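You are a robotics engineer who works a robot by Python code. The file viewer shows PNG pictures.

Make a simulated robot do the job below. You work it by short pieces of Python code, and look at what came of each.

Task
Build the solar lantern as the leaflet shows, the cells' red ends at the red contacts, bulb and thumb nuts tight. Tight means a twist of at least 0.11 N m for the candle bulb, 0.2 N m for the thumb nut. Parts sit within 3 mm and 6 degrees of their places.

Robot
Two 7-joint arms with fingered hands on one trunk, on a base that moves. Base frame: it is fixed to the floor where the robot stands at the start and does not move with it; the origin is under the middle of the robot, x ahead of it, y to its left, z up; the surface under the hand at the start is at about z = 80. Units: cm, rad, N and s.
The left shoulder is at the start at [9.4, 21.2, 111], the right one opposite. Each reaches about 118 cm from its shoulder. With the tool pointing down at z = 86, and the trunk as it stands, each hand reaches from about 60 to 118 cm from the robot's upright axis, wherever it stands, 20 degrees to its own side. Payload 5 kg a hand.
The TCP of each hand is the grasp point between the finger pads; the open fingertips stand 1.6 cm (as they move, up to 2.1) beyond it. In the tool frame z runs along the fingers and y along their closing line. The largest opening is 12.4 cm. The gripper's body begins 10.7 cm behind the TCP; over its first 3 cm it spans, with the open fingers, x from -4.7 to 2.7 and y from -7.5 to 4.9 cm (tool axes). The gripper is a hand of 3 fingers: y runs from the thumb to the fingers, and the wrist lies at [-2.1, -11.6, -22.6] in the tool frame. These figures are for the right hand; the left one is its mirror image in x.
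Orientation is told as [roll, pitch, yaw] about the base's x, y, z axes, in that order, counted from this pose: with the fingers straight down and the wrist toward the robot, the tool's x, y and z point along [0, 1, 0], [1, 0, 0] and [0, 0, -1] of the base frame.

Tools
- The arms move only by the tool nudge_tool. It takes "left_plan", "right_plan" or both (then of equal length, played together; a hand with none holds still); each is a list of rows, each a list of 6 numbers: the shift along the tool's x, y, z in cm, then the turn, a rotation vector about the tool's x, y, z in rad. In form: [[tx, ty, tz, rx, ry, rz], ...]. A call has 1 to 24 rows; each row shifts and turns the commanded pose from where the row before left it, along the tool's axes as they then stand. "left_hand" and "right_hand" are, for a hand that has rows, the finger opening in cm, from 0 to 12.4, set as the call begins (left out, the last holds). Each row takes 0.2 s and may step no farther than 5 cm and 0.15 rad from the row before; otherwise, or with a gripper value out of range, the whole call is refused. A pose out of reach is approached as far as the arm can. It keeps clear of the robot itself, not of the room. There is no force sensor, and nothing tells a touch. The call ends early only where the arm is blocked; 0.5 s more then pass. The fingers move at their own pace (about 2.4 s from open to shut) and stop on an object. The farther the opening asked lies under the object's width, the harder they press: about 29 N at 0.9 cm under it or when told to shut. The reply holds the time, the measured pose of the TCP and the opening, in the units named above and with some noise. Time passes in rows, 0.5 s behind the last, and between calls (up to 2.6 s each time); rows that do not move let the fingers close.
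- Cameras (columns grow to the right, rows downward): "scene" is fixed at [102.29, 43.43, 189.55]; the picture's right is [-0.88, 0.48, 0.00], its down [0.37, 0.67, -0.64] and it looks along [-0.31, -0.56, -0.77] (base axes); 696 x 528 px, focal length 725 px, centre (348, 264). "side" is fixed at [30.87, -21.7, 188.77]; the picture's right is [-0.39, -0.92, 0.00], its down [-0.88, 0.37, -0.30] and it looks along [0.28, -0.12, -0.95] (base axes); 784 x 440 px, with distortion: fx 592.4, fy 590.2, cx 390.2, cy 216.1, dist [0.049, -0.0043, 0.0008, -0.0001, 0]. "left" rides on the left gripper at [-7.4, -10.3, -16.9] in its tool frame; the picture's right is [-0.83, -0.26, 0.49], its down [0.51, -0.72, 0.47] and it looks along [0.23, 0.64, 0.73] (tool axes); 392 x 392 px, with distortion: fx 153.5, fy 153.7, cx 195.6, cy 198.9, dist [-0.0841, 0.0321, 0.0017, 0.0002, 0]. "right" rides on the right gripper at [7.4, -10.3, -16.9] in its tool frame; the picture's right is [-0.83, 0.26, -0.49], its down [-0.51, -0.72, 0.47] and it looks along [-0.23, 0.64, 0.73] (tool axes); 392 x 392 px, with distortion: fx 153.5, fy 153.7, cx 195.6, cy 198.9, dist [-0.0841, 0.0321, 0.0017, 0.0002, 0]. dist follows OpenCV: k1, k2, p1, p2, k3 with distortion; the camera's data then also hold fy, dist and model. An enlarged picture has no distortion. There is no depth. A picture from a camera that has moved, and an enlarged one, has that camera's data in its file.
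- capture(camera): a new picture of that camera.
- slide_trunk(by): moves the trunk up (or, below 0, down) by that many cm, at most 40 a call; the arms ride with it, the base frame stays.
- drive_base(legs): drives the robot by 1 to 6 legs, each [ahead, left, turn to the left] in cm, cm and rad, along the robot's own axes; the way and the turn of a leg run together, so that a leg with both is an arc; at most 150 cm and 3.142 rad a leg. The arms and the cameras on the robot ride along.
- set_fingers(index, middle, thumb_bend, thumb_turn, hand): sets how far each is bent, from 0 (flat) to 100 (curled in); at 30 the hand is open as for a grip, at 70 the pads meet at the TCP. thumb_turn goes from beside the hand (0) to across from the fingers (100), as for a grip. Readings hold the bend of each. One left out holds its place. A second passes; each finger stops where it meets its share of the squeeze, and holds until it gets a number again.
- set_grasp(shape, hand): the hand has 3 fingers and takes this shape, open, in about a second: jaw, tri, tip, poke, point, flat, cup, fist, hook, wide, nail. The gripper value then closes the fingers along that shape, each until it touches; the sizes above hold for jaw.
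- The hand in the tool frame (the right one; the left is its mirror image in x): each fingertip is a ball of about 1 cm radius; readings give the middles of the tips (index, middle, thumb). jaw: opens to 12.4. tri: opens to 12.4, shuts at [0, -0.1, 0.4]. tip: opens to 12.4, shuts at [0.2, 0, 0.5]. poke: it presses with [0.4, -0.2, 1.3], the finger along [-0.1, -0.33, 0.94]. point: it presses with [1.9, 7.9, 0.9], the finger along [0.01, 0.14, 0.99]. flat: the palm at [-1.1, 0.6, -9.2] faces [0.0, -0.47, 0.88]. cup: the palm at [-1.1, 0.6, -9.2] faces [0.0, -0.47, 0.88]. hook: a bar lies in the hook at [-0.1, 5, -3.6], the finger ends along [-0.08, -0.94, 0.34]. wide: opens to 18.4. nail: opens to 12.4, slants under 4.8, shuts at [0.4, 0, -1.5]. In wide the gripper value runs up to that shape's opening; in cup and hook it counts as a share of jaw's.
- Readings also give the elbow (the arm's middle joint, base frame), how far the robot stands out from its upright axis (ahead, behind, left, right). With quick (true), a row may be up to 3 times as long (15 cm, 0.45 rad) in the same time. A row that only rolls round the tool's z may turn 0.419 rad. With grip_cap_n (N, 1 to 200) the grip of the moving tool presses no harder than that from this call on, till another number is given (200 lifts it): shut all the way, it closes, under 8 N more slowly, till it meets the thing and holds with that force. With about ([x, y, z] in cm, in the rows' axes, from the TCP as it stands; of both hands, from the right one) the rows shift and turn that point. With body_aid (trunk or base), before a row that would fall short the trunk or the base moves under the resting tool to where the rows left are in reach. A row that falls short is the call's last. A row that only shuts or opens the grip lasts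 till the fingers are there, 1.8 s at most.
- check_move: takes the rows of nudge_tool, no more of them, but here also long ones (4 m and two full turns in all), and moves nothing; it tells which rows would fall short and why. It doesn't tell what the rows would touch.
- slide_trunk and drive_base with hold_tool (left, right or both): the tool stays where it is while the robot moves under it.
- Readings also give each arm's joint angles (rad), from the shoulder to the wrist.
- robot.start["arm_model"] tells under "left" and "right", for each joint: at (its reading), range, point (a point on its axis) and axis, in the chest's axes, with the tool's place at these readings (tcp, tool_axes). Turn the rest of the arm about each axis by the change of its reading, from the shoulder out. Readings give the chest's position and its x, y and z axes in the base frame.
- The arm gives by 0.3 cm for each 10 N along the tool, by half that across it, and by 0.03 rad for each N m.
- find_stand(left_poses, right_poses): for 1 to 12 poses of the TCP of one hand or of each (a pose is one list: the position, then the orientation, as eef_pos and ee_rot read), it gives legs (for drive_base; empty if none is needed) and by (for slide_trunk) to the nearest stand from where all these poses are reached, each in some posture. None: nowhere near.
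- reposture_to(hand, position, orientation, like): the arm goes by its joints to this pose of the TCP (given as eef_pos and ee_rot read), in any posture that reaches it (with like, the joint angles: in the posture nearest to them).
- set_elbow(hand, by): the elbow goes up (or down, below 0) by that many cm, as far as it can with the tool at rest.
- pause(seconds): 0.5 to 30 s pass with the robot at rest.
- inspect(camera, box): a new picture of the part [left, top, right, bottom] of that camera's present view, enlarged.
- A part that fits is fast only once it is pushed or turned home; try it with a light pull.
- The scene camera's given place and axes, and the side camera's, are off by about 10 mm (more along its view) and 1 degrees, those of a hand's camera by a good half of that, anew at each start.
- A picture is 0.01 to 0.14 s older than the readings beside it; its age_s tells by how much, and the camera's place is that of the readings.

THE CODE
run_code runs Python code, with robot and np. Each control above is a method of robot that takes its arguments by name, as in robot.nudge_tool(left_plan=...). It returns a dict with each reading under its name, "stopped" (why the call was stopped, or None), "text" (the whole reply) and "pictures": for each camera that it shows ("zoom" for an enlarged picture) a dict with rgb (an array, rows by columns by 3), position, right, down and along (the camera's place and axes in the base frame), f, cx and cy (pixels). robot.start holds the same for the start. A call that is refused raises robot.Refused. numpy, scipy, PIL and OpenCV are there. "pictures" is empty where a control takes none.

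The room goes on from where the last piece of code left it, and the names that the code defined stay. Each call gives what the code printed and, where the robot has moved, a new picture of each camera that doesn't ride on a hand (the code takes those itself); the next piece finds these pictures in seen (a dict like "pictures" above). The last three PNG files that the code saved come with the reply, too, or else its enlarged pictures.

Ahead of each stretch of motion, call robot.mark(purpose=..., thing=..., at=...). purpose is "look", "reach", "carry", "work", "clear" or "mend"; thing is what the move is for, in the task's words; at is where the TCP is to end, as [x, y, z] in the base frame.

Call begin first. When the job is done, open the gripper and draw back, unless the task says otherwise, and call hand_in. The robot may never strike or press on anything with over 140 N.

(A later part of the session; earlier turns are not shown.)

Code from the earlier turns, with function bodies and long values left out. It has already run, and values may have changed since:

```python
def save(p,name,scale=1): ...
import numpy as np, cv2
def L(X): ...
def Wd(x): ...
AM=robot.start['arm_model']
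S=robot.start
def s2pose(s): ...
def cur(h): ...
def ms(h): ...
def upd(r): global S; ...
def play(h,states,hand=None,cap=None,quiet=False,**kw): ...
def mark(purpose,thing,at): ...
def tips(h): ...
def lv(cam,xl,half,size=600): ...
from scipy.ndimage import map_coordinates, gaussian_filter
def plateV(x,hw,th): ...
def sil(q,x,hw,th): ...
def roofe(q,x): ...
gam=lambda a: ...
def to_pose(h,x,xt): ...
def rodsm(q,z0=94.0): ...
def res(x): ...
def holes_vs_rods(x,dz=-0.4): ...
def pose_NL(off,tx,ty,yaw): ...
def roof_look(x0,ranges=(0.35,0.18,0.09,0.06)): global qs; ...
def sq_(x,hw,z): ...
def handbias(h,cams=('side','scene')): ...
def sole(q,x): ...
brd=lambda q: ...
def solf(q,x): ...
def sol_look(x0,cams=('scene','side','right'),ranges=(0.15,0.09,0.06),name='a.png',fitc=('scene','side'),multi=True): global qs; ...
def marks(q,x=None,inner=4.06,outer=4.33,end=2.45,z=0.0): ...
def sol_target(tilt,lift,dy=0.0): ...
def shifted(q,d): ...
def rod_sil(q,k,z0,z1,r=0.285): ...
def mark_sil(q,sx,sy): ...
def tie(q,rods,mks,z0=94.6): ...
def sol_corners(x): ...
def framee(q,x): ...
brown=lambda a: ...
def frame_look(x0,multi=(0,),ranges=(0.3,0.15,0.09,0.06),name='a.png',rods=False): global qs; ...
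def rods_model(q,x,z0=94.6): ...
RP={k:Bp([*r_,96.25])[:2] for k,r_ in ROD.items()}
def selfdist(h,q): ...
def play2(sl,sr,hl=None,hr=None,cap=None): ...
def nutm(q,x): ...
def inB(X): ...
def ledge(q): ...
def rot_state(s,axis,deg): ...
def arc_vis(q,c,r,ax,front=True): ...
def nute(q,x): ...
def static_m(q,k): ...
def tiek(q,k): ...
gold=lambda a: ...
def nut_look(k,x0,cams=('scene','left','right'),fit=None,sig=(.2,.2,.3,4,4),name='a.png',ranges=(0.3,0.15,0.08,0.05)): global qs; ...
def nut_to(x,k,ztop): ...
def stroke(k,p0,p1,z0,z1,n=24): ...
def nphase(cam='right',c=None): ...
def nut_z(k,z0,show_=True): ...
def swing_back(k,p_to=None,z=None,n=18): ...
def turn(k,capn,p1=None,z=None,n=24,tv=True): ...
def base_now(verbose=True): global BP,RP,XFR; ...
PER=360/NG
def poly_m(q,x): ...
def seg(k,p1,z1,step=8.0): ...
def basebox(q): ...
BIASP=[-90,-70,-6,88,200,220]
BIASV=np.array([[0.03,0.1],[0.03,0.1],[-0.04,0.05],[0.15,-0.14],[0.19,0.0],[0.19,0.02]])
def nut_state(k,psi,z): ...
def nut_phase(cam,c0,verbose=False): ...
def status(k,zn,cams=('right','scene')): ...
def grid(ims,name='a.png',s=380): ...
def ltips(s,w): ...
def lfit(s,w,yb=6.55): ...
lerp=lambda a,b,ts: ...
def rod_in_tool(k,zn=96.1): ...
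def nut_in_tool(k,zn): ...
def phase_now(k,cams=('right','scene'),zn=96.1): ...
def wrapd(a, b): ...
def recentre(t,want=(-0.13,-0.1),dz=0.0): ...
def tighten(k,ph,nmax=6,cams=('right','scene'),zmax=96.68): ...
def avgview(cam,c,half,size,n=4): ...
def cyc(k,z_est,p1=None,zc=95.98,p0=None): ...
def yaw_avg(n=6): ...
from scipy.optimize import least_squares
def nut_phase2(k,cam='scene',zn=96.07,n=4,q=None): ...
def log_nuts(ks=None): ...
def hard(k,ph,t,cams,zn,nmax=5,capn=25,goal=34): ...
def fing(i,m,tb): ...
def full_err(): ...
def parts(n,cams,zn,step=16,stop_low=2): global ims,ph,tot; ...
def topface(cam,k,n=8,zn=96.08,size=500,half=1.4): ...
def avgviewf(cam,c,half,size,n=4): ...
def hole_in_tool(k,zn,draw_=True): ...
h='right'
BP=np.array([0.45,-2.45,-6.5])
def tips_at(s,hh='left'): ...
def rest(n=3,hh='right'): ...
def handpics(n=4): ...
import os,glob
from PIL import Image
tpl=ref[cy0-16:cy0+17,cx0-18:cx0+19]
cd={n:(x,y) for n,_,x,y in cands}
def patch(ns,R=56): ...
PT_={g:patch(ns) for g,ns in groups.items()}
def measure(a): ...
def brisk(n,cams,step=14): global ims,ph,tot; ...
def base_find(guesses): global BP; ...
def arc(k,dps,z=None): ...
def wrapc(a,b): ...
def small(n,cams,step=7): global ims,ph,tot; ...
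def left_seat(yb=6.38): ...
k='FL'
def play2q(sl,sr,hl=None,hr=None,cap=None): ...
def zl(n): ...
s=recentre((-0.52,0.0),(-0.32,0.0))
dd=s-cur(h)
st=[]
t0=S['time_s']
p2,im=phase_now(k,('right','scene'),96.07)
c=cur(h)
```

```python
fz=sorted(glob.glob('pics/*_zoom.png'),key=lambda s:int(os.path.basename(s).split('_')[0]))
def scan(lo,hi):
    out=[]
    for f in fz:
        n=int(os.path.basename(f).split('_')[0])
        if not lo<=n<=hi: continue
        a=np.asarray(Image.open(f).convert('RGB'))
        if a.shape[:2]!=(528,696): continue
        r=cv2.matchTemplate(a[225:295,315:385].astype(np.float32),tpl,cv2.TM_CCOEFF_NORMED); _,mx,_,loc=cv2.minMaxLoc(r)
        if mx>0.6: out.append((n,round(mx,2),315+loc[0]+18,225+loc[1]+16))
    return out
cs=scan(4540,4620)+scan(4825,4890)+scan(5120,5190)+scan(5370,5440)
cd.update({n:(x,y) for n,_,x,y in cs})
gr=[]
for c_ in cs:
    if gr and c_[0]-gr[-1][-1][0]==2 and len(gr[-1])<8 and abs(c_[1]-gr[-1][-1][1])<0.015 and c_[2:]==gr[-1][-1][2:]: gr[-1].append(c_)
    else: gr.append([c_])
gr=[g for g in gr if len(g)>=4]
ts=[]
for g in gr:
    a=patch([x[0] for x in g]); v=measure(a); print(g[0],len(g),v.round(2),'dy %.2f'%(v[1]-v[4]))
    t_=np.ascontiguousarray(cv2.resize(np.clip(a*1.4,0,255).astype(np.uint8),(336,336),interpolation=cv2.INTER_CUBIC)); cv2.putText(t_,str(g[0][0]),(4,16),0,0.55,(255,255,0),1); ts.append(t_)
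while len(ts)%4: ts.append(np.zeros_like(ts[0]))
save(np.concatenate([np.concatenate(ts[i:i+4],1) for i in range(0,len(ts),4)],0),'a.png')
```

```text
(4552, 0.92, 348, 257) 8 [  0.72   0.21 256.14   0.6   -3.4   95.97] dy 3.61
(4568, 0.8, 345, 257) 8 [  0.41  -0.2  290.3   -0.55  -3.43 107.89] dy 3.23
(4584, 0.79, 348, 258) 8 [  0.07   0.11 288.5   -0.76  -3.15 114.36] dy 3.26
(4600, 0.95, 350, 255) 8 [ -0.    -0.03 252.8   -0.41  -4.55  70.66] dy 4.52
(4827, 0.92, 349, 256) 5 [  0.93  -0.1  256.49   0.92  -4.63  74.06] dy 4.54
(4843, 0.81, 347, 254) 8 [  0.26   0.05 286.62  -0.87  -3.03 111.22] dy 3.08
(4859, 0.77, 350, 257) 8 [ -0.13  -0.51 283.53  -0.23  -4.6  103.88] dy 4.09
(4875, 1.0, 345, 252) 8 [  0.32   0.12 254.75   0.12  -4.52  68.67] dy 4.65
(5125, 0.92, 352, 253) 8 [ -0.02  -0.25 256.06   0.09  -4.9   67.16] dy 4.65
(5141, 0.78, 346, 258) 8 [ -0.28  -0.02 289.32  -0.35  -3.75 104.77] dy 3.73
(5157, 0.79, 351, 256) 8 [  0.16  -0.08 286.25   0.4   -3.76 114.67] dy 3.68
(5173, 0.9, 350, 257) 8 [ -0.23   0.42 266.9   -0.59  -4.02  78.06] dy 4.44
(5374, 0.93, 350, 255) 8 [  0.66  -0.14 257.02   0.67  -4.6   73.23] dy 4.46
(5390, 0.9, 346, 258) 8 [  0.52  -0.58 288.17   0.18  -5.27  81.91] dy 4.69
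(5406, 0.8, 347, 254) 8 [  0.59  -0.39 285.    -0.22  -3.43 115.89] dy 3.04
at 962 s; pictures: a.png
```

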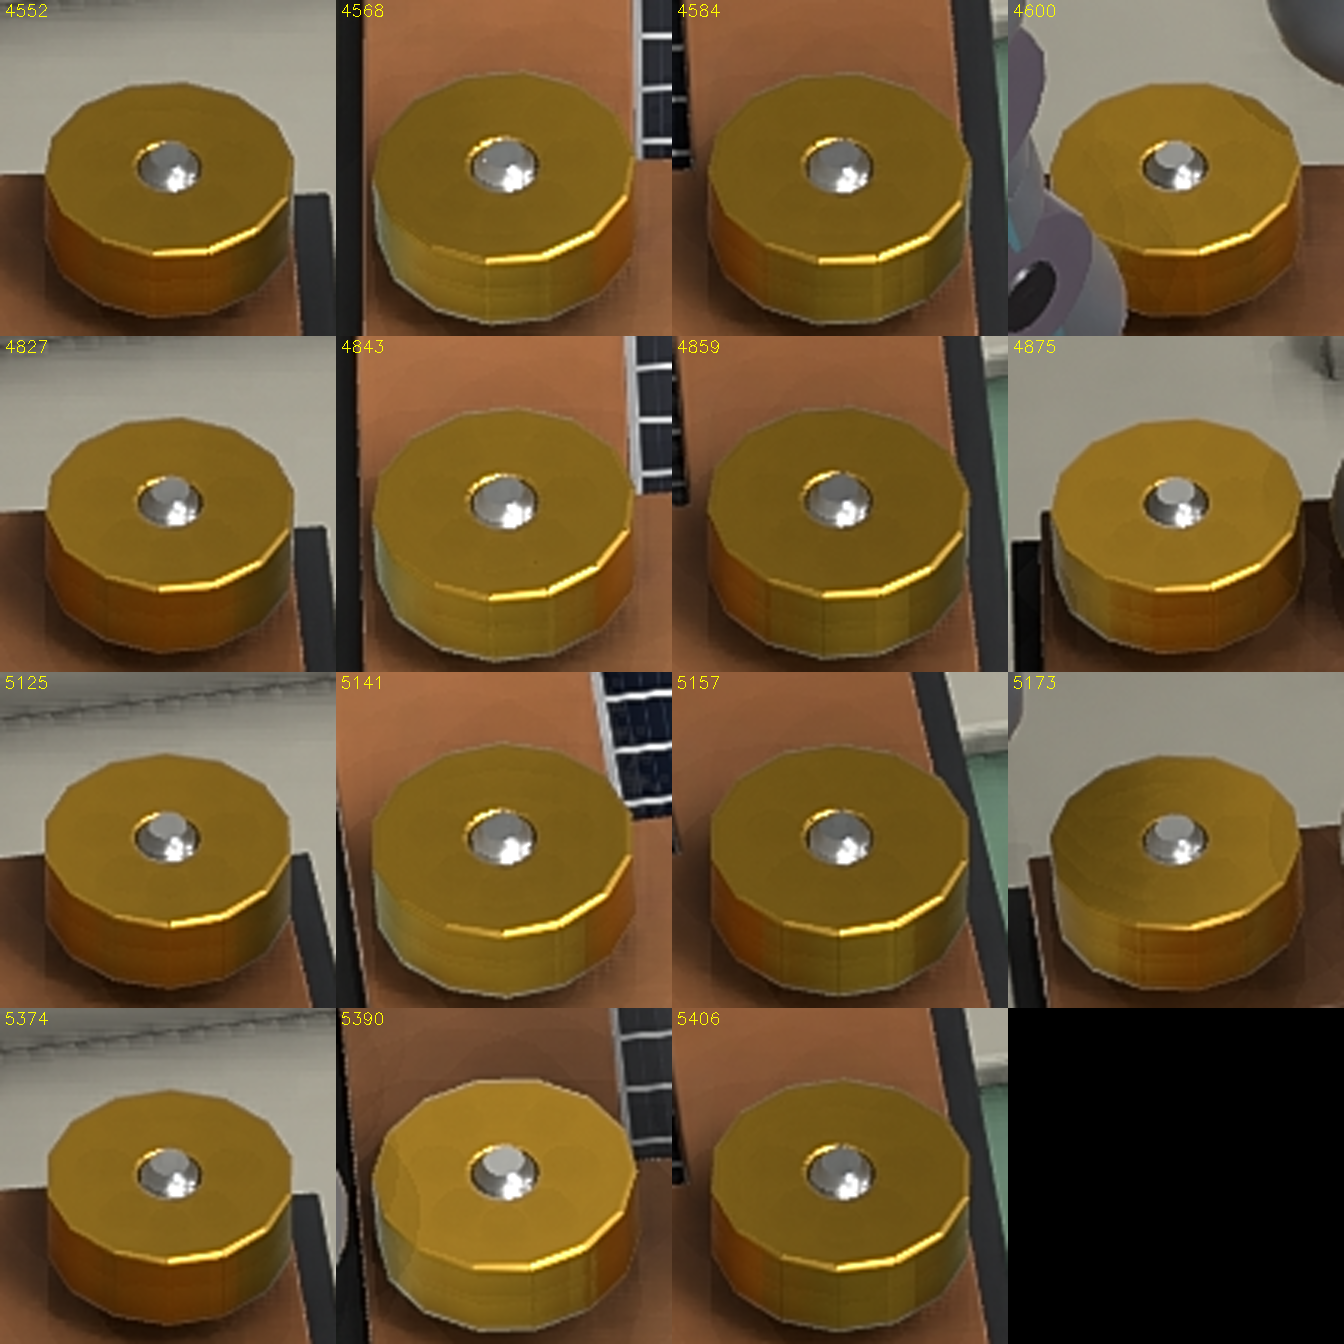

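```python
def hgt2(a,ratio,dbg=False):
    R=a.shape[0]//2; lin=(np.clip(a,0,255)/255.)**1.0
    c=lin[...,0]-lin[...,2]*0.99; c=gaussian_filter(c,0.3)
    def cross(th,c0,r0,r1,ro):
        rs=np.arange(r0,ro+2,0.05); v=map_coordinates(c,[R-0.5+c0[1]+rs*np.sin(th)*ratio,R-0.5+c0[0]+rs*np.cos(th)],order=3)
        hi=np.median(v[rs>ro]); lo=np.median(v[rs<r0+1]); u=(v-lo)/(hi-lo); i=np.argmax(u>0.4)
        return rs[i]
    c0=np.array([0.,0.])
    for _ in range(3):
        th=np.radians(np.concatenate([np.arange(-20,200,5)])); r=np.array([cross(t,c0,7.5,12,14) for t in th])
        A=np.stack([np.ones_like(th),np.cos(th),np.sin(th)],1); x=least_squares(lambda p:A@p-r,[10,0,0],loss='soft_l1',f_scale=0.1).x; c0=c0+[x[1],x[2]*ratio]
    rr=x[0]
    c1=c0+[0,-4.3]; th=np.radians(np.arange(-110,-69,4)); r=np.array([cross(t,c1,2.5,8,10.5) for t in th])
    top=c1[1]-r.mean()*ratio
    return rr,c0[1]-top
names={4552:'NR',4568:'FL',4584:'NL',4600:'FR',4827:'NR',4843:'FL',4859:'NL',4875:'FR',5125:'NR',5141:'FL',5157:'NL',5173:'FR',5374:'NR',5390:'FL',5406:'NL'}
res_={}
for g in gr:
    n=g[0][0]; a=patch([x[0] for x in g]); rr,d=hgt2(a,0.76 if names[n][1]=='R' else 0.8); res_.setdefault(names[n],[]).append((n,round(rr,2),round(d,2)))
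for kk,v in res_.items(): print(kk,v)
for g in ['FR45','FR66a','FR67','FR68']: print(g,np.round(hgt2(PT_[g],0.76),2))
```

```text
NR [(4552, np.float64(10.14), np.float64(8.75)), (4827, np.float64(10.23), np.float64(8.71)), (5125, np.float64(10.27), np.float64(8.73)), (5374, np.float64(10.21), np.float64(8.74))]
FL [(4568, np.float64(10.77), np.float64(8.51)), (4843, np.float64(10.75), np.float64(8.55)), (5141, np.float64(10.88), np.float64(8.59)), (5390, np.float64(10.81), np.float64(9.02))]
NL [(4584, np.float64(10.68), np.float64(8.86)), (4859, np.float64(10.74), np.float64(8.89)), (5157, np.float64(10.67), np.float64(8.79)), (5406, np.float64(10.72), np.float64(8.78))]
FR [(4600, np.float64(10.35), np.float64(8.5)), (4875, np.float64(10.23), np.float64(8.69)), (5173, np.float64(10.32), np.float64(8.86))]
FR45 [10.26  8.39]
FR66a [10.35  8.5 ]
FR67 [10.28  8.5 ]
FR68 [10.26  8.42]
at 962 s; pictures: none, as the robot has not moved
```

```python
c_end=cur(h)-[0,0.3,1.9,6,0,0]; m_end=c_end+[-0.04,0.52,0.37,-0.34,0,0]; print(c_end.round(2),RP['FL'].round(2))
p,R=s2pose(m_end); print('nut in tool',(R.T@(Wd(np.array([*RP['FL'],96.06]))-p)).round(2))
for t_ in [[0.98, 0.71, 0.5], [-1.74, 1.96, 0.74], [-0.32, -1.74, 0.35]]: print(inB(L(p+R@np.array(t_))).round(2))
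print(BIASP,BIASV.round(2))
print(AM['right'] if 'right' in AM else AM)
```

```text
[ 6.25  2.74 96.28 -8.    0.    0.  ] [6.48 2.36]
nut in tool [-0.85  0.4   0.59]
[ 5.5   6.79 96.15]
[ 6.46  3.96 95.91]
[ 2.93  5.75 96.3 ]
[-90, -70, -6, 88, 200, 220] [[ 0.03  0.1 ]
 [ 0.03  0.1 ]
 [-0.04  0.05]
 [ 0.15 -0.14]
 [ 0.19  0.  ]
 [ 0.19  0.02]]
{'at': [0.21153, 1.1322, 1.29259, 2.29057, 1.54078, -1.86593, 0.3077], 'range': [[-1.15192, 2.96706], [-0.40143, 2.56563], [-2.56563, 2.56563], [0.03491, 2.51327], [-2.86234, 2.86234], [-2.00713, 2.00713], [-3.00197, 3.00197]], 'point': [[2.0, -12.8, 0.0], [2.0, -21.17, 0.0], [3.28, -34.17, -5.96], [6.58, -65.95, -16.6], [7.1, -65.27, -2.05], [7.27, -56.57, 26.69], [12.5, -56.57, 24.99]], 'axis': [[0.0, -1.0, 0.0], [-0.9777, 0.0, -0.2101], [0.0892, -0.9053, -0.4153], [-0.9923, -0.1167, 0.0411], [0.0056, 0.2897, 0.9571], [0.0938, -0.953, 0.2879], [0.9509, 0.0001, -0.3096]], 'slides': [False, False, False, False, False, False, False], 'tcp': [29.68, -54.43, 14.85], 'tool_axes': [[0.0, 1.0, 0.0], [0.8195, 0.0, 0.5731], [0.5731, 0.0001, -0.8195]]}
at 962 s; pictures: none, as the robot has not moved
```

```python
NTIP=np.array([-0.3,-0.08])
def ease(n,a=2.5,b=3.0):
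    u=np.minimum(np.minimum((np.arange(n)+1)/a,(n-np.arange(n))/b),1.0); return np.cumsum(u)/u.sum()
def over(k,psi,z,rate=16,hand=None,sl=None):
    """from above the nuts: turn and travel to nut k, and come down around it"""
    r0=cur(h); r1=nut_state(k,psi,max(r0[2],98.0)); r2=nut_state(k,psi,z); dist=np.linalg.norm(r1[:2]-r0[:2])
    n=int(max(abs(psi-r0[3])/rate,dist/1.5))+3; tt=ease(n); sr=[r0+(r1-r0)*x for x in tt]
    dn=[0.1,0.3,0.6,0.85,1.0]
    sr[-2]=sr[-2]+(r2-r1)*dn[0]; sr[-1]=sr[-1]+(r2-r1)*dn[1]; sr+=[r1+(r2-r1)*x for x in dn[2:]]
    if sl is None: play(h,sr,hand=hand,quiet=True,quick=True,cap=40)
    else: play2q(sl,sr,hr=hand,cap=40)
mark('reach','thumb nut',[*RP[k],96.6])
over(k,125,96.58)
full_err(); print(ms(h).round(2)); base_now()
t,im=hole_in_tool(k,96.05); t2,im2=nut_in_tool(k,96.05)
grid([[im],[im2]],'a.png',s=500)
```

```text
tool err x 0.04 y 0.06 z -0.10  twist -0.45 yaw -0.50 bend [58.0, 58.0, 58.0, 100.0]
[  6.09   2.37  96.48 124.5    0.03   0.03]
BP [ 1.28 -2.43 -2.39] 382 frame [ 1.31 -2.48 -2.43]
hole in tool [-0.2  -0.08  0.43] seen-RP [-0.18  0.06] score 0.20
nut seen-RP [-0.16  0.07] in tool [-0.22 -0.09  0.43] inl 53
at 966 s; pictures: scene, side, a.png
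```

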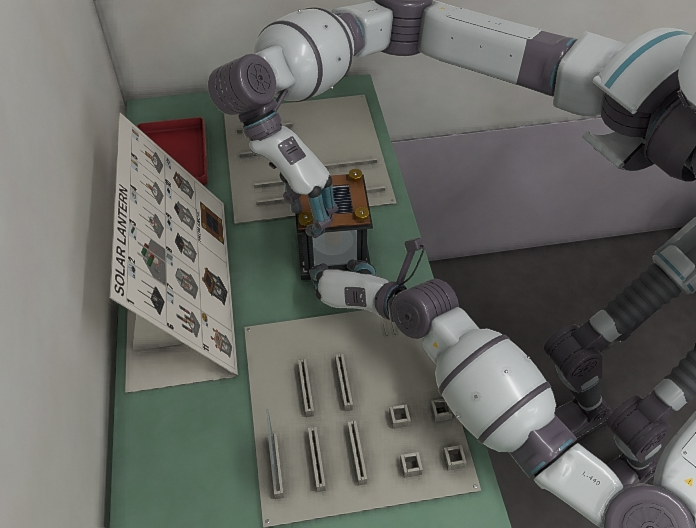

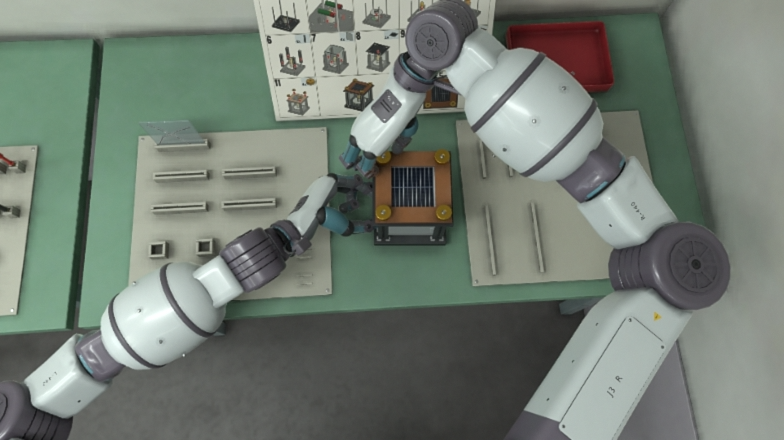

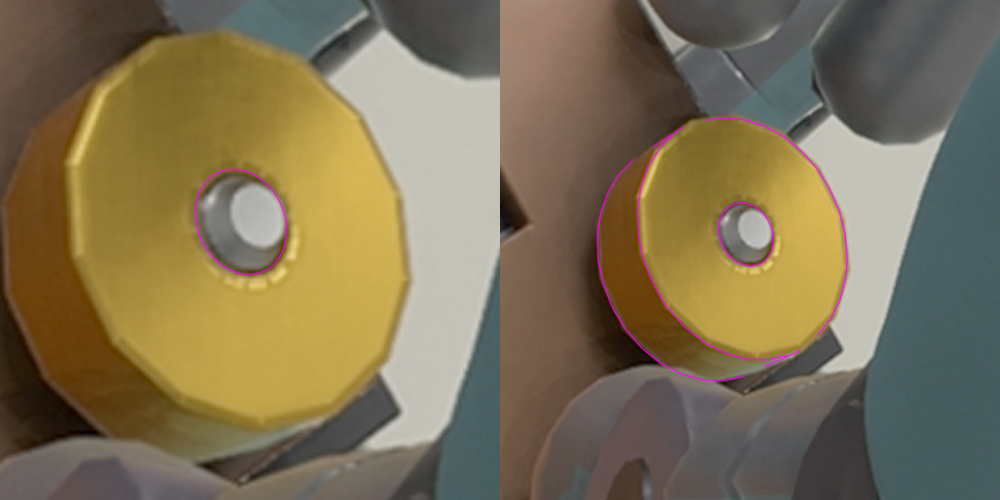

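```python
mark('work','thumb nut',[*RP[k],96.35])
p0,im0=phase_now(k,('right','side'),96.05)
def zr(tag): print(tag,'t %.2f'%S['time_s'],'z %.3f'%ms(h)[2],'err',(ms(h)-cur(h))[:4].round(3),S['right_fingertips'])
upd(robot.set_fingers(index=70,middle=70,thumb_bend=66,hand='right')); zr('closed')
upd(robot.pause(seconds=0.5)); zr('rest')
play(h,[cur(h)+[0,0,-0.3,0,0,0]],quiet=True); zr('down')
for i in range(2): upd(robot.pause(seconds=0.5)); zr('rest')
p1,im=phase_now(k,('right','side'),96.05); t,imh=hole_in_tool(k,96.05)
grid([im0,im],'a.png',s=480)
```

```text
psi 124.5 ph 18.5 [(18.2, 0.12), (18.6, 0.22)] err [-0.07  0.02 -0.1  -0.5 ] [[0.78, 2.89, 0.51], [-1.65, 2.78, 0.5], [-0.03, -2.95, 0.39]]
closed t 967.30 z 96.695 err [-0.213 -0.088  0.115 -0.479] [[0.77, 1.57, 0.69], [-1.64, 1.3, 0.72], [0.16, -2.13, 0.42]]
rest t 967.80 z 96.671 err [-0.228 -0.08   0.091 -0.492] [[0.85, 1.39, 0.68], [-1.64, 1.3, 0.72], [0.1, -2.08, 0.38]]
down t 968.50 z 96.539 err [-0.143 -0.1    0.259 -0.547] [[0.85, 1.39, 0.68], [-1.64, 1.3, 0.72], [0.1, -2.08, 0.38]]
rest t 969.00 z 96.544 err [-0.15  -0.096  0.264 -0.55 ] [[0.85, 1.39, 0.68], [-1.64, 1.3, 0.72], [0.1, -2.08, 0.38]]
rest t 969.50 z 96.544 err [-0.152 -0.091  0.264 -0.548] [[0.85, 1.39, 0.68], [-1.64, 1.3, 0.72], [0.1, -2.08, 0.38]]
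psi 124.5 ph 18.5 [(9.9, 0.05), (18.8, 0.18)] err [-0.15 -0.09  0.26 -0.55] [[0.85, 1.39, 0.68], [-1.64, 1.3, 0.72], [0.1, -2.08, 0.38]]
hole in tool [-0.36  0.09  0.5 ] seen-RP [-0.22  0.18] score 0.19
at 969 s; pictures: scene, side, a.png
```

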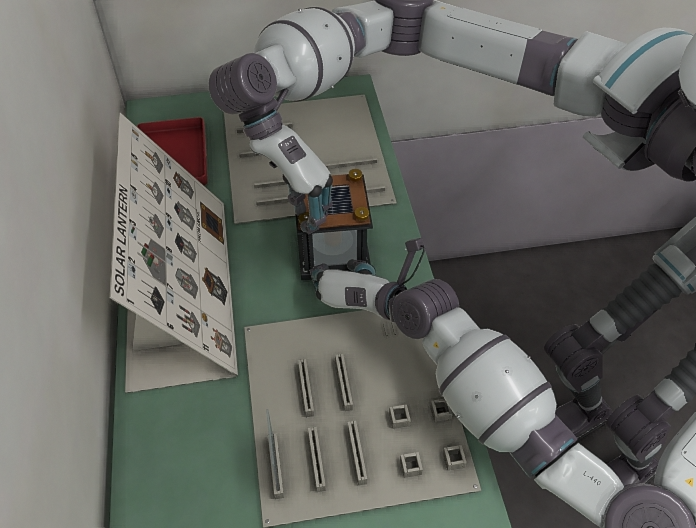

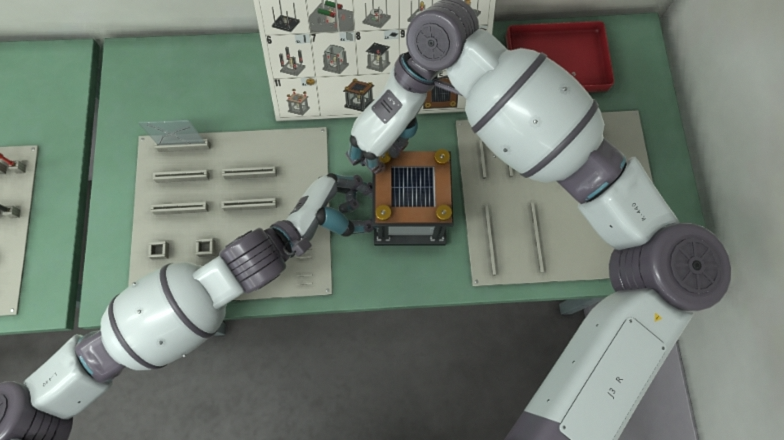

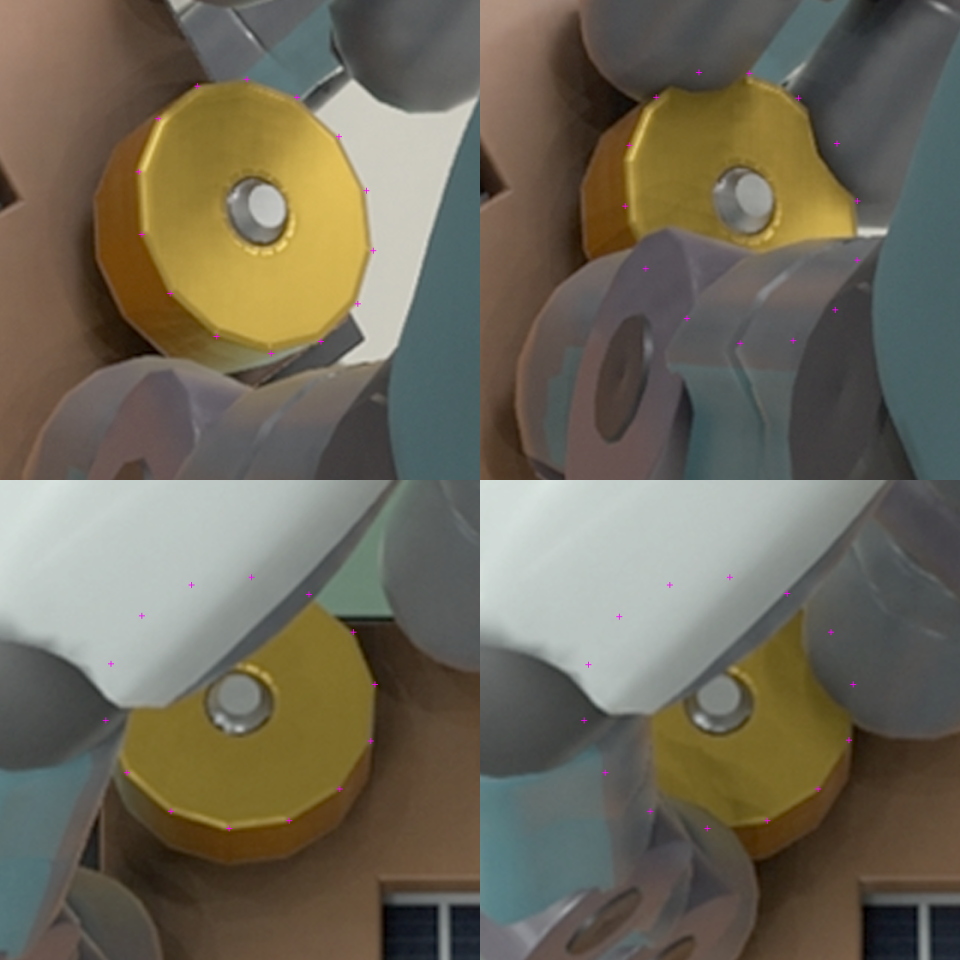

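```python
def fast(k,p1,z,rate=25):
    c=cur(h); D_=c[3]-p1; n=int(np.ceil(D_/rate))+1; u=np.ones(n); u[0]=u[-1]=0.5; tt=np.cumsum(u)/u.sum()
    d=c-nut_state(k,c[3],c[2]); st=[nut_state(k,c[3]-D_*x,z)+d for x in tt]
    t0=S['time_s']; play(h,st,quiet=True,quick=True); print('dt %.1f'%(S['time_s']-t0),S['right_fingertips']); full_err()
fast(k,0,96.45)
qs_,m_=base_find([BP.tolist(),(BP+[0,-0.2,-2.5]).tolist(),(BP+[0.3,-0.3,0]).tolist()])
p2,im=phase_now(k,('right','scene'),96.03); t,imh=hole_in_tool(k,96.03)
grid([[x] for x in im],'a.png',s=520)
```

```text
dt 2.0 [[0.81, 0.9, 0.64], [-1.58, 0.84, 0.49], [0.01, -1.92, 0.49]]
   tool err x 0.08 y -0.24 z 0.01  twist -0.65 yaw -0.55 bend [69.0, 70.0, 66.0, 100.0]
BP [ 1.23 -2.44 -2.04] 273 frame [ 1.27 -2.48 -1.94]
psi -0.5 ph 12.4 [(12.8, 0.12), (11.0, 0.07)] err [-0.24  0.08  0.01 -0.55] [[0.81, 0.9, 0.64], [-1.58, 0.84, 0.49], [0.01, -1.92, 0.49]]
hole in tool [-0.37 -0.11  0.43] seen-RP [-0.02 -0.06] score 0.13
at 971 s; pictures: scene, side, a.png
```

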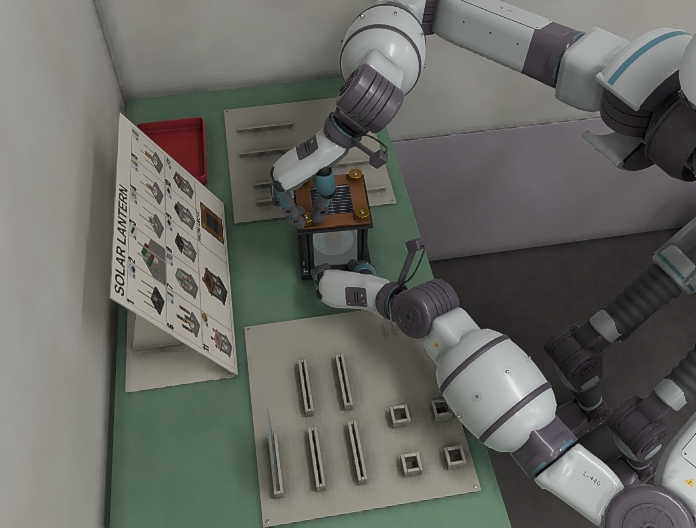

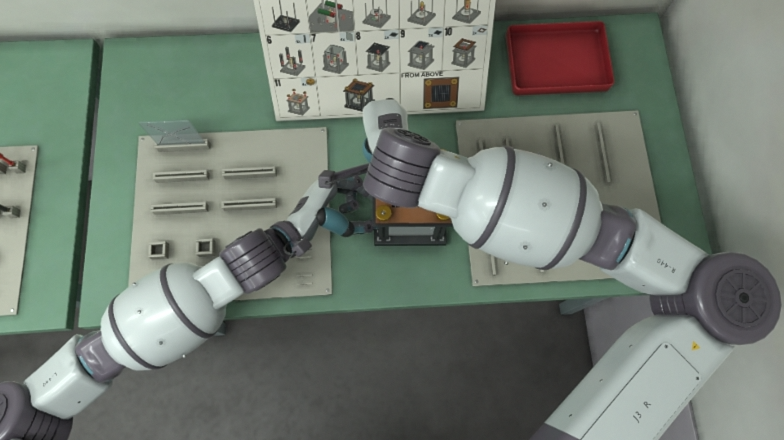

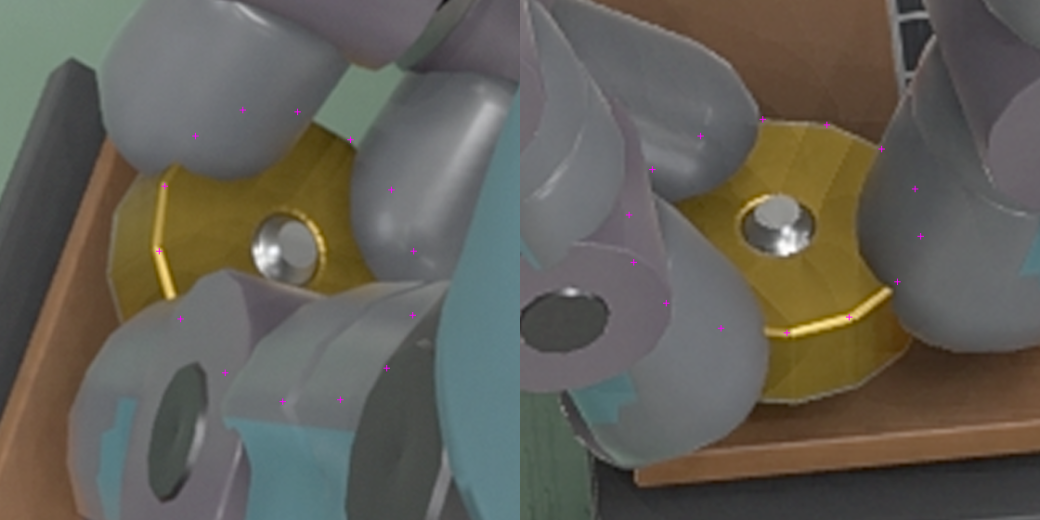

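```python
def height(k,n=6):
    ims=[]
    for _ in range(n):
        lv('scene',[*RP[k],95.7],2.0,700)
        f=max(glob.glob('pics/*_zoom.png'),key=lambda s:int(os.path.basename(s).split('_')[0])); ims.append(np.asarray(Image.open(f).convert('RGB')).astype(np.float32))
    a=np.mean(ims,0); r=cv2.matchTemplate(a[225:295,315:385],tpl,cv2.TM_CCOEFF_NORMED); _,mx,_,loc=cv2.minMaxLoc(r); x,y=315+loc[0]+18,225+loc[1]+16
    p=a[y-56:y+56,x-56:x+56]; rr,d=hgt2(p,0.76 if k[1]=='R' else 0.8); print(k,'match %.2f rim %.2f height %.2f'%(mx,rr,d)); return d,p
d,p=height('FL'); d2,p2_=height('NL'); d3,p3=height('NR')
save(np.concatenate([cv2.resize(np.clip(x*1.4,0,255).astype(np.uint8),(448,448),interpolation=cv2.INTER_CUBIC) for x in (p,p2_,p3)],1),'a.png')
```

```text
FL match 0.88 rim 10.54 height 9.28
NL match 0.79 rim 10.67 height 8.62
NR match 0.91 rim 10.22 height 8.65
at 971 s; pictures: a.png
```

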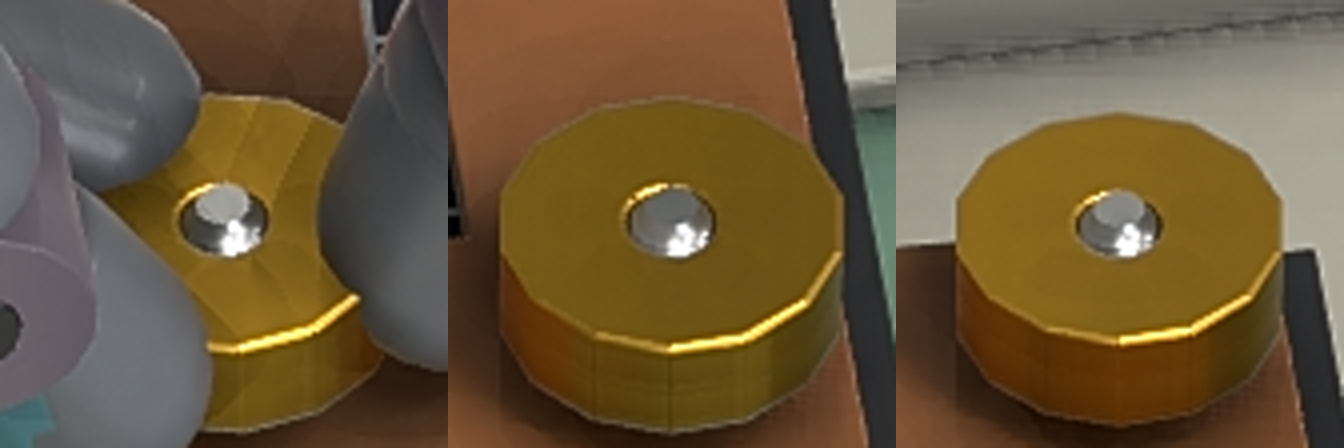

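```python
def back(k,p1,z,rate=18):
    c=cur(h); n=int((p1-c[3])/rate)+3; tt=ease(n); d=c-nut_state(k,c[3],c[2])
    st=[nut_state(k,c[3]+(p1-c[3])*x,c[2]+(z-c[2])*x+0.4*np.sin(np.pi*x)**0.5*(x<0.999))+d*max(0,1-3*x) for x in np.minimum(tt,1.0)]
    play(h,[c,c+[0,0,0.15,0,0,0]]+st,hand=3.6,quiet=True,quick=True,cap=40)
back(k,160,96.45)
full_err(); print(ms(h).round(2)); base_now()
t,im=hole_in_tool(k,96.03); t2,im2=nut_in_tool(k,96.03)
p0,im0=phase_now(k,('right','scene'),96.03); print('rel',(p0-BP[2])%PER)
d,p=height('FL')
grid([[im],[im0[1]]],'a.png',s=500)
```

```text
tool err x 0.14 y 0.00 z -0.05  twist -0.44 yaw -0.61 bend [58.0, 59.0, 58.0, 100.0]
[  6.13   2.02  96.4  159.39   0.2   -0.1 ]
BP [ 1.23 -2.45 -2.03] 340 frame [ 1.27 -2.5  -2.04]
hole in tool [-0.81 -0.09  0.37] seen-RP [0.1  0.38] score 0.00
nut seen-RP [0. 0.] in tool [-0.42 -0.13  0.37] inl 0
psi 159.4 ph nan [(0.0, nan), (11.1, 0.09)] err [-0.05 -0.14 -0.05 -0.61] [[0.79, 2.79, 0.48], [-1.46, 2.76, 0.5], [-0.03, -2.88, 0.28]]
rel nan
FL match 0.87 rim 10.69 height 9.26
at 975 s; pictures: scene, side, a.png
```

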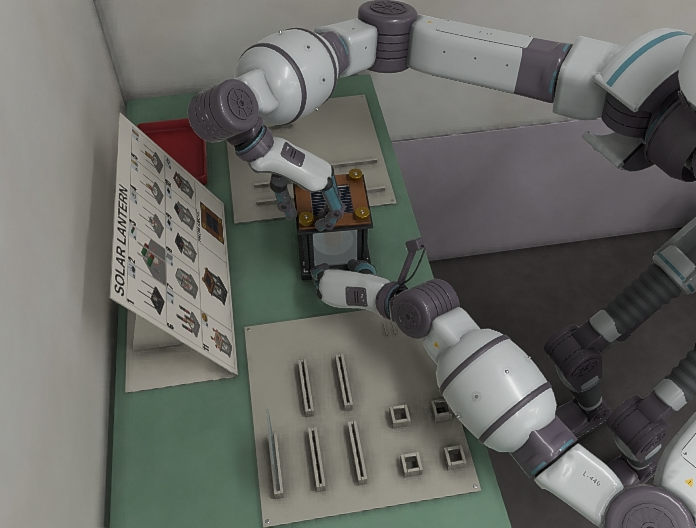

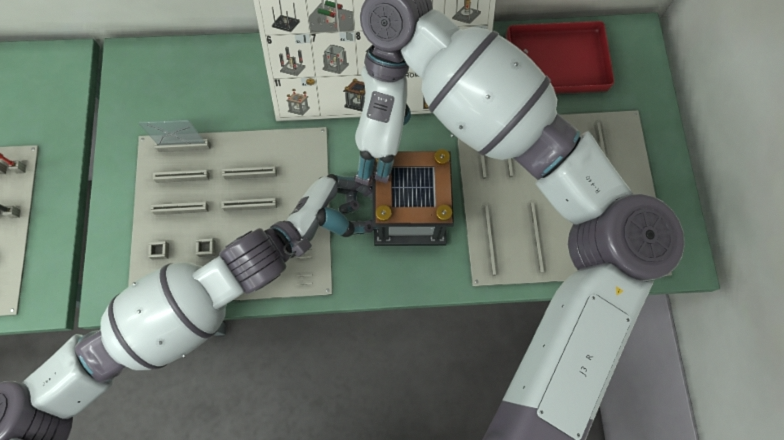

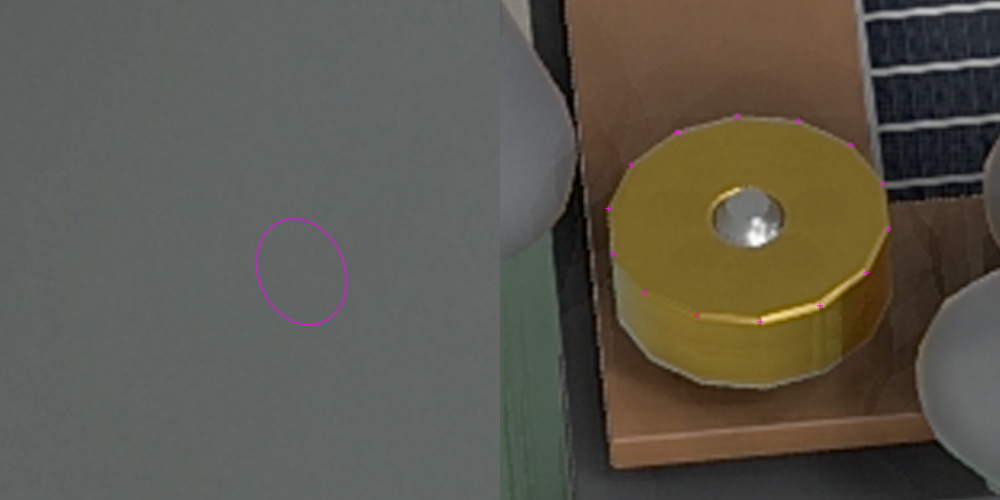

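```python
log_nuts(['FL'])
upd(robot.set_fingers(index=70.5,middle=70.5,thumb_bend=66.5,hand='right')); zr('closed'); print(S['right_bend'])
f=S['right_fingertips']
if abs(f[2][0])<0.45 and ms(h)[2]<96.75:
    fast(k,-5,96.45)
qs_,m_=base_find([BP.tolist(),(BP+[0,-0.2,-2.5]).tolist(),(BP+[0.3,-0.3,0]).tolist()])
p2,im=phase_now(k,('right','scene'),96.02); t,imh=hole_in_tool(k,96.02); print('rel',(p2-BP[2])%PER)
d,p=height('FL')
grid([[x] for x in im],'a.png',s=520)
```

```text
BP [ 1.23 -2.45 -2.01] 335 frame [ 1.27 -2.5  -2.04]
FL abs [np.float64(10.9), np.float64(10.8)] rel 12.9 res 0.0049
closed t 975.90 z 96.521 err [-0.036 -0.125  0.071 -0.548] [[0.9, 1.07, 0.63], [-1.57, 1.15, 0.65], [0.28, -1.77, 0.34]]
[67.0, 68.0, 66.0, 100.0]
dt 2.3 [[0.95, 0.25, 0.41], [-1.57, 1.15, 0.65], [0.21, -1.77, 0.26]]
   tool err x 0.33 y -0.24 z 0.07  twist -0.30 yaw -0.17 bend [71.0, 68.0, 64.0, 100.0]
BP [ 1.19 -2.52 -1.8 ] 257 frame [ 1.25 -2.54 -1.72]
psi -5.2 ph 4.9 [(4.0, 0.21), (6.6, 0.16)] err [-0.21  0.35  0.07 -0.17] [[0.95, 0.25, 0.41], [-1.57, 1.15, 0.65], [0.21, -1.77, 0.26]]
hole in tool [-0.81 -0.    0.5 ] seen-RP [ 0.06 -0.18] score 0.13
rel 6.720084955709932
FL match 0.73 rim 9.37 height 9.88
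at 978 s; pictures: scene, side, a.png
```

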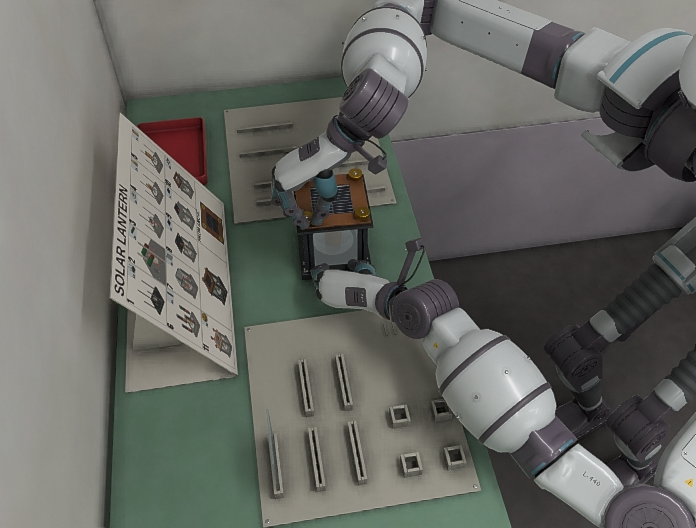

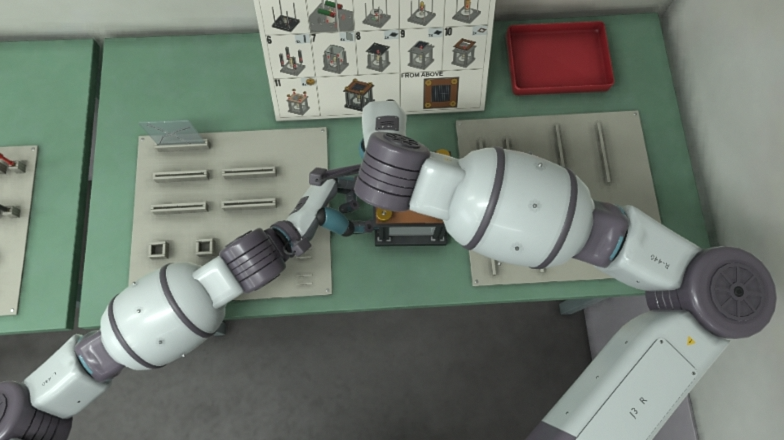

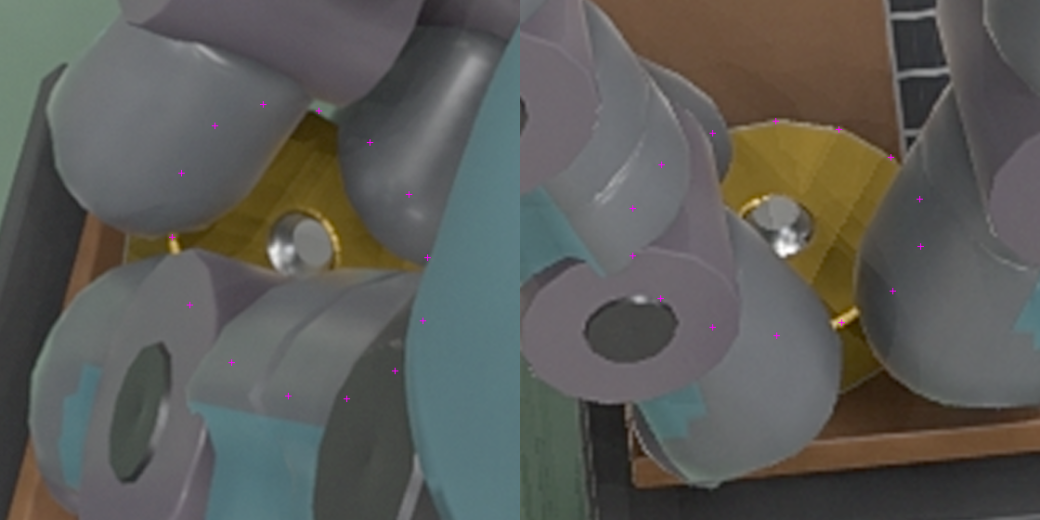

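```python
mark('clear','thumb nut',[*RP[k],98.2])
c=cur(h)
play(h,[c+[0,0,0.1,0,0,0],c+[0,0,0.4,1,0,0],c+[0,0,1.0,4,0,0],c+[0,0,1.7,8,0,0]],hand=3.6,quiet=True)
qs_,m_=base_find([BP.tolist()])
log_nuts(['FL','NL','NR'])
d,p=height('FL'); d2,p2_=height('NL'); d3,p3=height('NR')
print([inB(p).round(2) for p in tips('left')], (ms('left')-cur('left')).round(2))
save(np.concatenate([cv2.resize(np.clip(x*1.4,0,255).astype(np.uint8),(448,448),interpolation=cv2.INTER_CUBIC) for x in (p,p2_,p3)],1),'a.png')
```

```text
BP [ 1.23 -2.53 -2.24] 323 frame [ 1.28 -2.56 -2.17]
BP [ 1.23 -2.53 -2.27] 333 frame [ 1.28 -2.56 -2.2 ]
FL abs [np.float64(11.4), np.float64(11.5)] rel 13.7 res 0.0053
NL abs [np.float64(4.8), np.float64(4.7)] rel 7.0 res 0.0046
NR abs [np.float64(4.4), np.float64(4.4)] rel 6.7 res 0.0029
FL match 0.89 rim 10.79 height 9.01
NL match 0.81 rim 10.68 height 8.77
NR match 0.96 rim 10.26 height 8.57
[array([ 2.23,  6.7 , 83.2 ]), array([-0.96, 12.39, 85.62]), array([-3.17,  6.56, 83.39])] [ 0.17  0.18  0.95 -0.4  -0.69 -0.52]
at 980 s; pictures: scene, side, a.png
```

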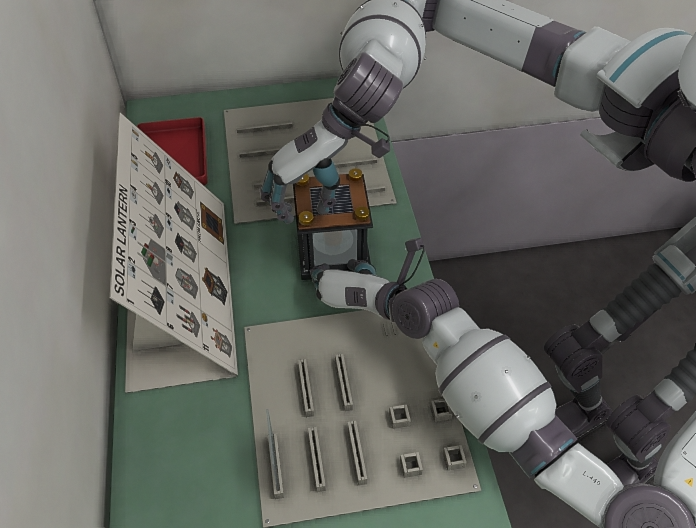

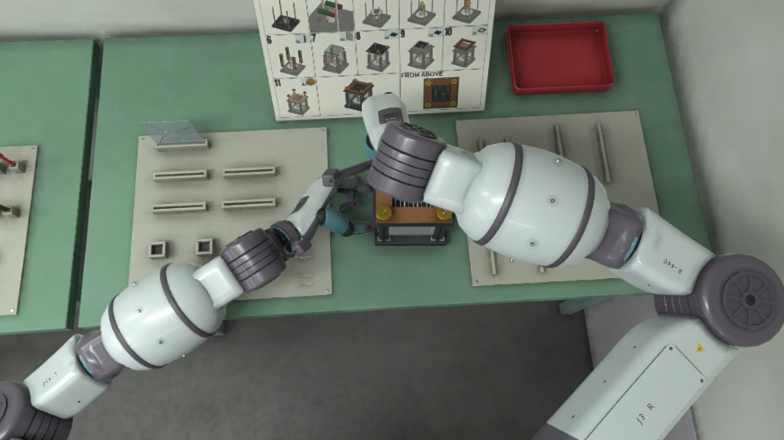

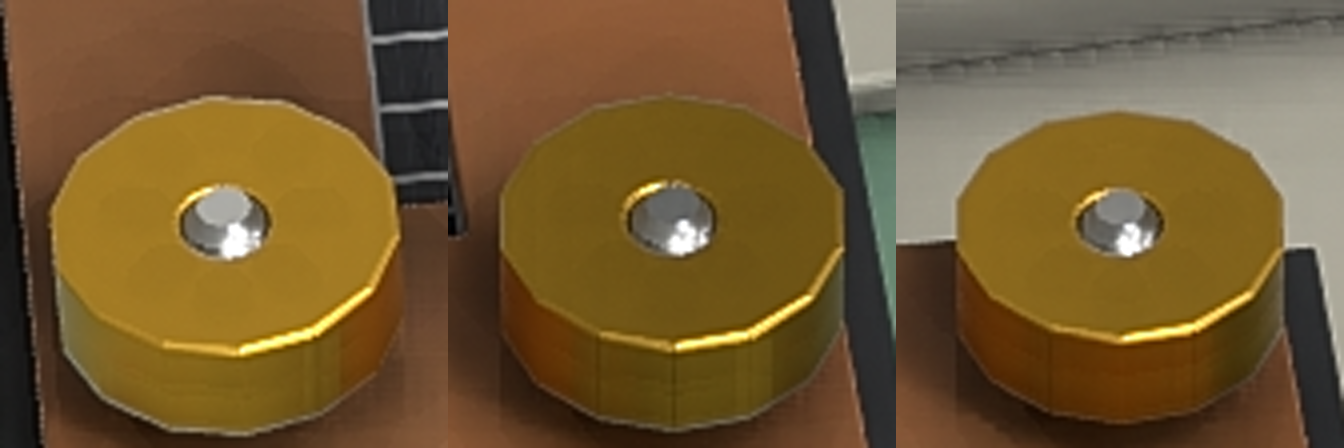

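```python
k='NL'
mark('reach','thumb nut',[*RP[k],96.45])
NTIP=np.array([-0.27,-0.08])
over(k,130,96.48)
full_err(); print(ms(h).round(2)); base_now()
t,im=hole_in_tool(k,96.05); t2,im2=nut_in_tool(k,96.05)
p0,im0=phase_now(k,('right','side'),96.05); print('rel',(p0-BP[2])%PER)
grid([[im],[im2]],'a.png',s=500)
```

```text
tool err x 0.05 y 0.16 z -0.07  twist -0.42 yaw -0.37 bend [58.0, 58.0, 58.0, 100.0]
[ -4.     2.72  96.41 129.63  -0.19   0.09]
BP [ 1.23 -2.53 -2.17] 326 frame [ 1.29 -2.6  -2.11]
hole in tool [-0.27 -0.18  0.36] seen-RP [-0.1  0.1] score 0.19
nut seen-RP [-0.1   0.11] in tool [-0.28 -0.17  0.36] inl 56
psi 129.6 ph 4.1 [(5.5, 0.09), (3.6, 0.15)] err [-0.14  0.09 -0.07 -0.37] [[0.79, 2.82, 0.45], [-1.52, 2.82, 0.44], [0.01, -2.85, 0.34]]
rel 6.233823793794953
at 983 s; pictures: scene, side, a.png
```

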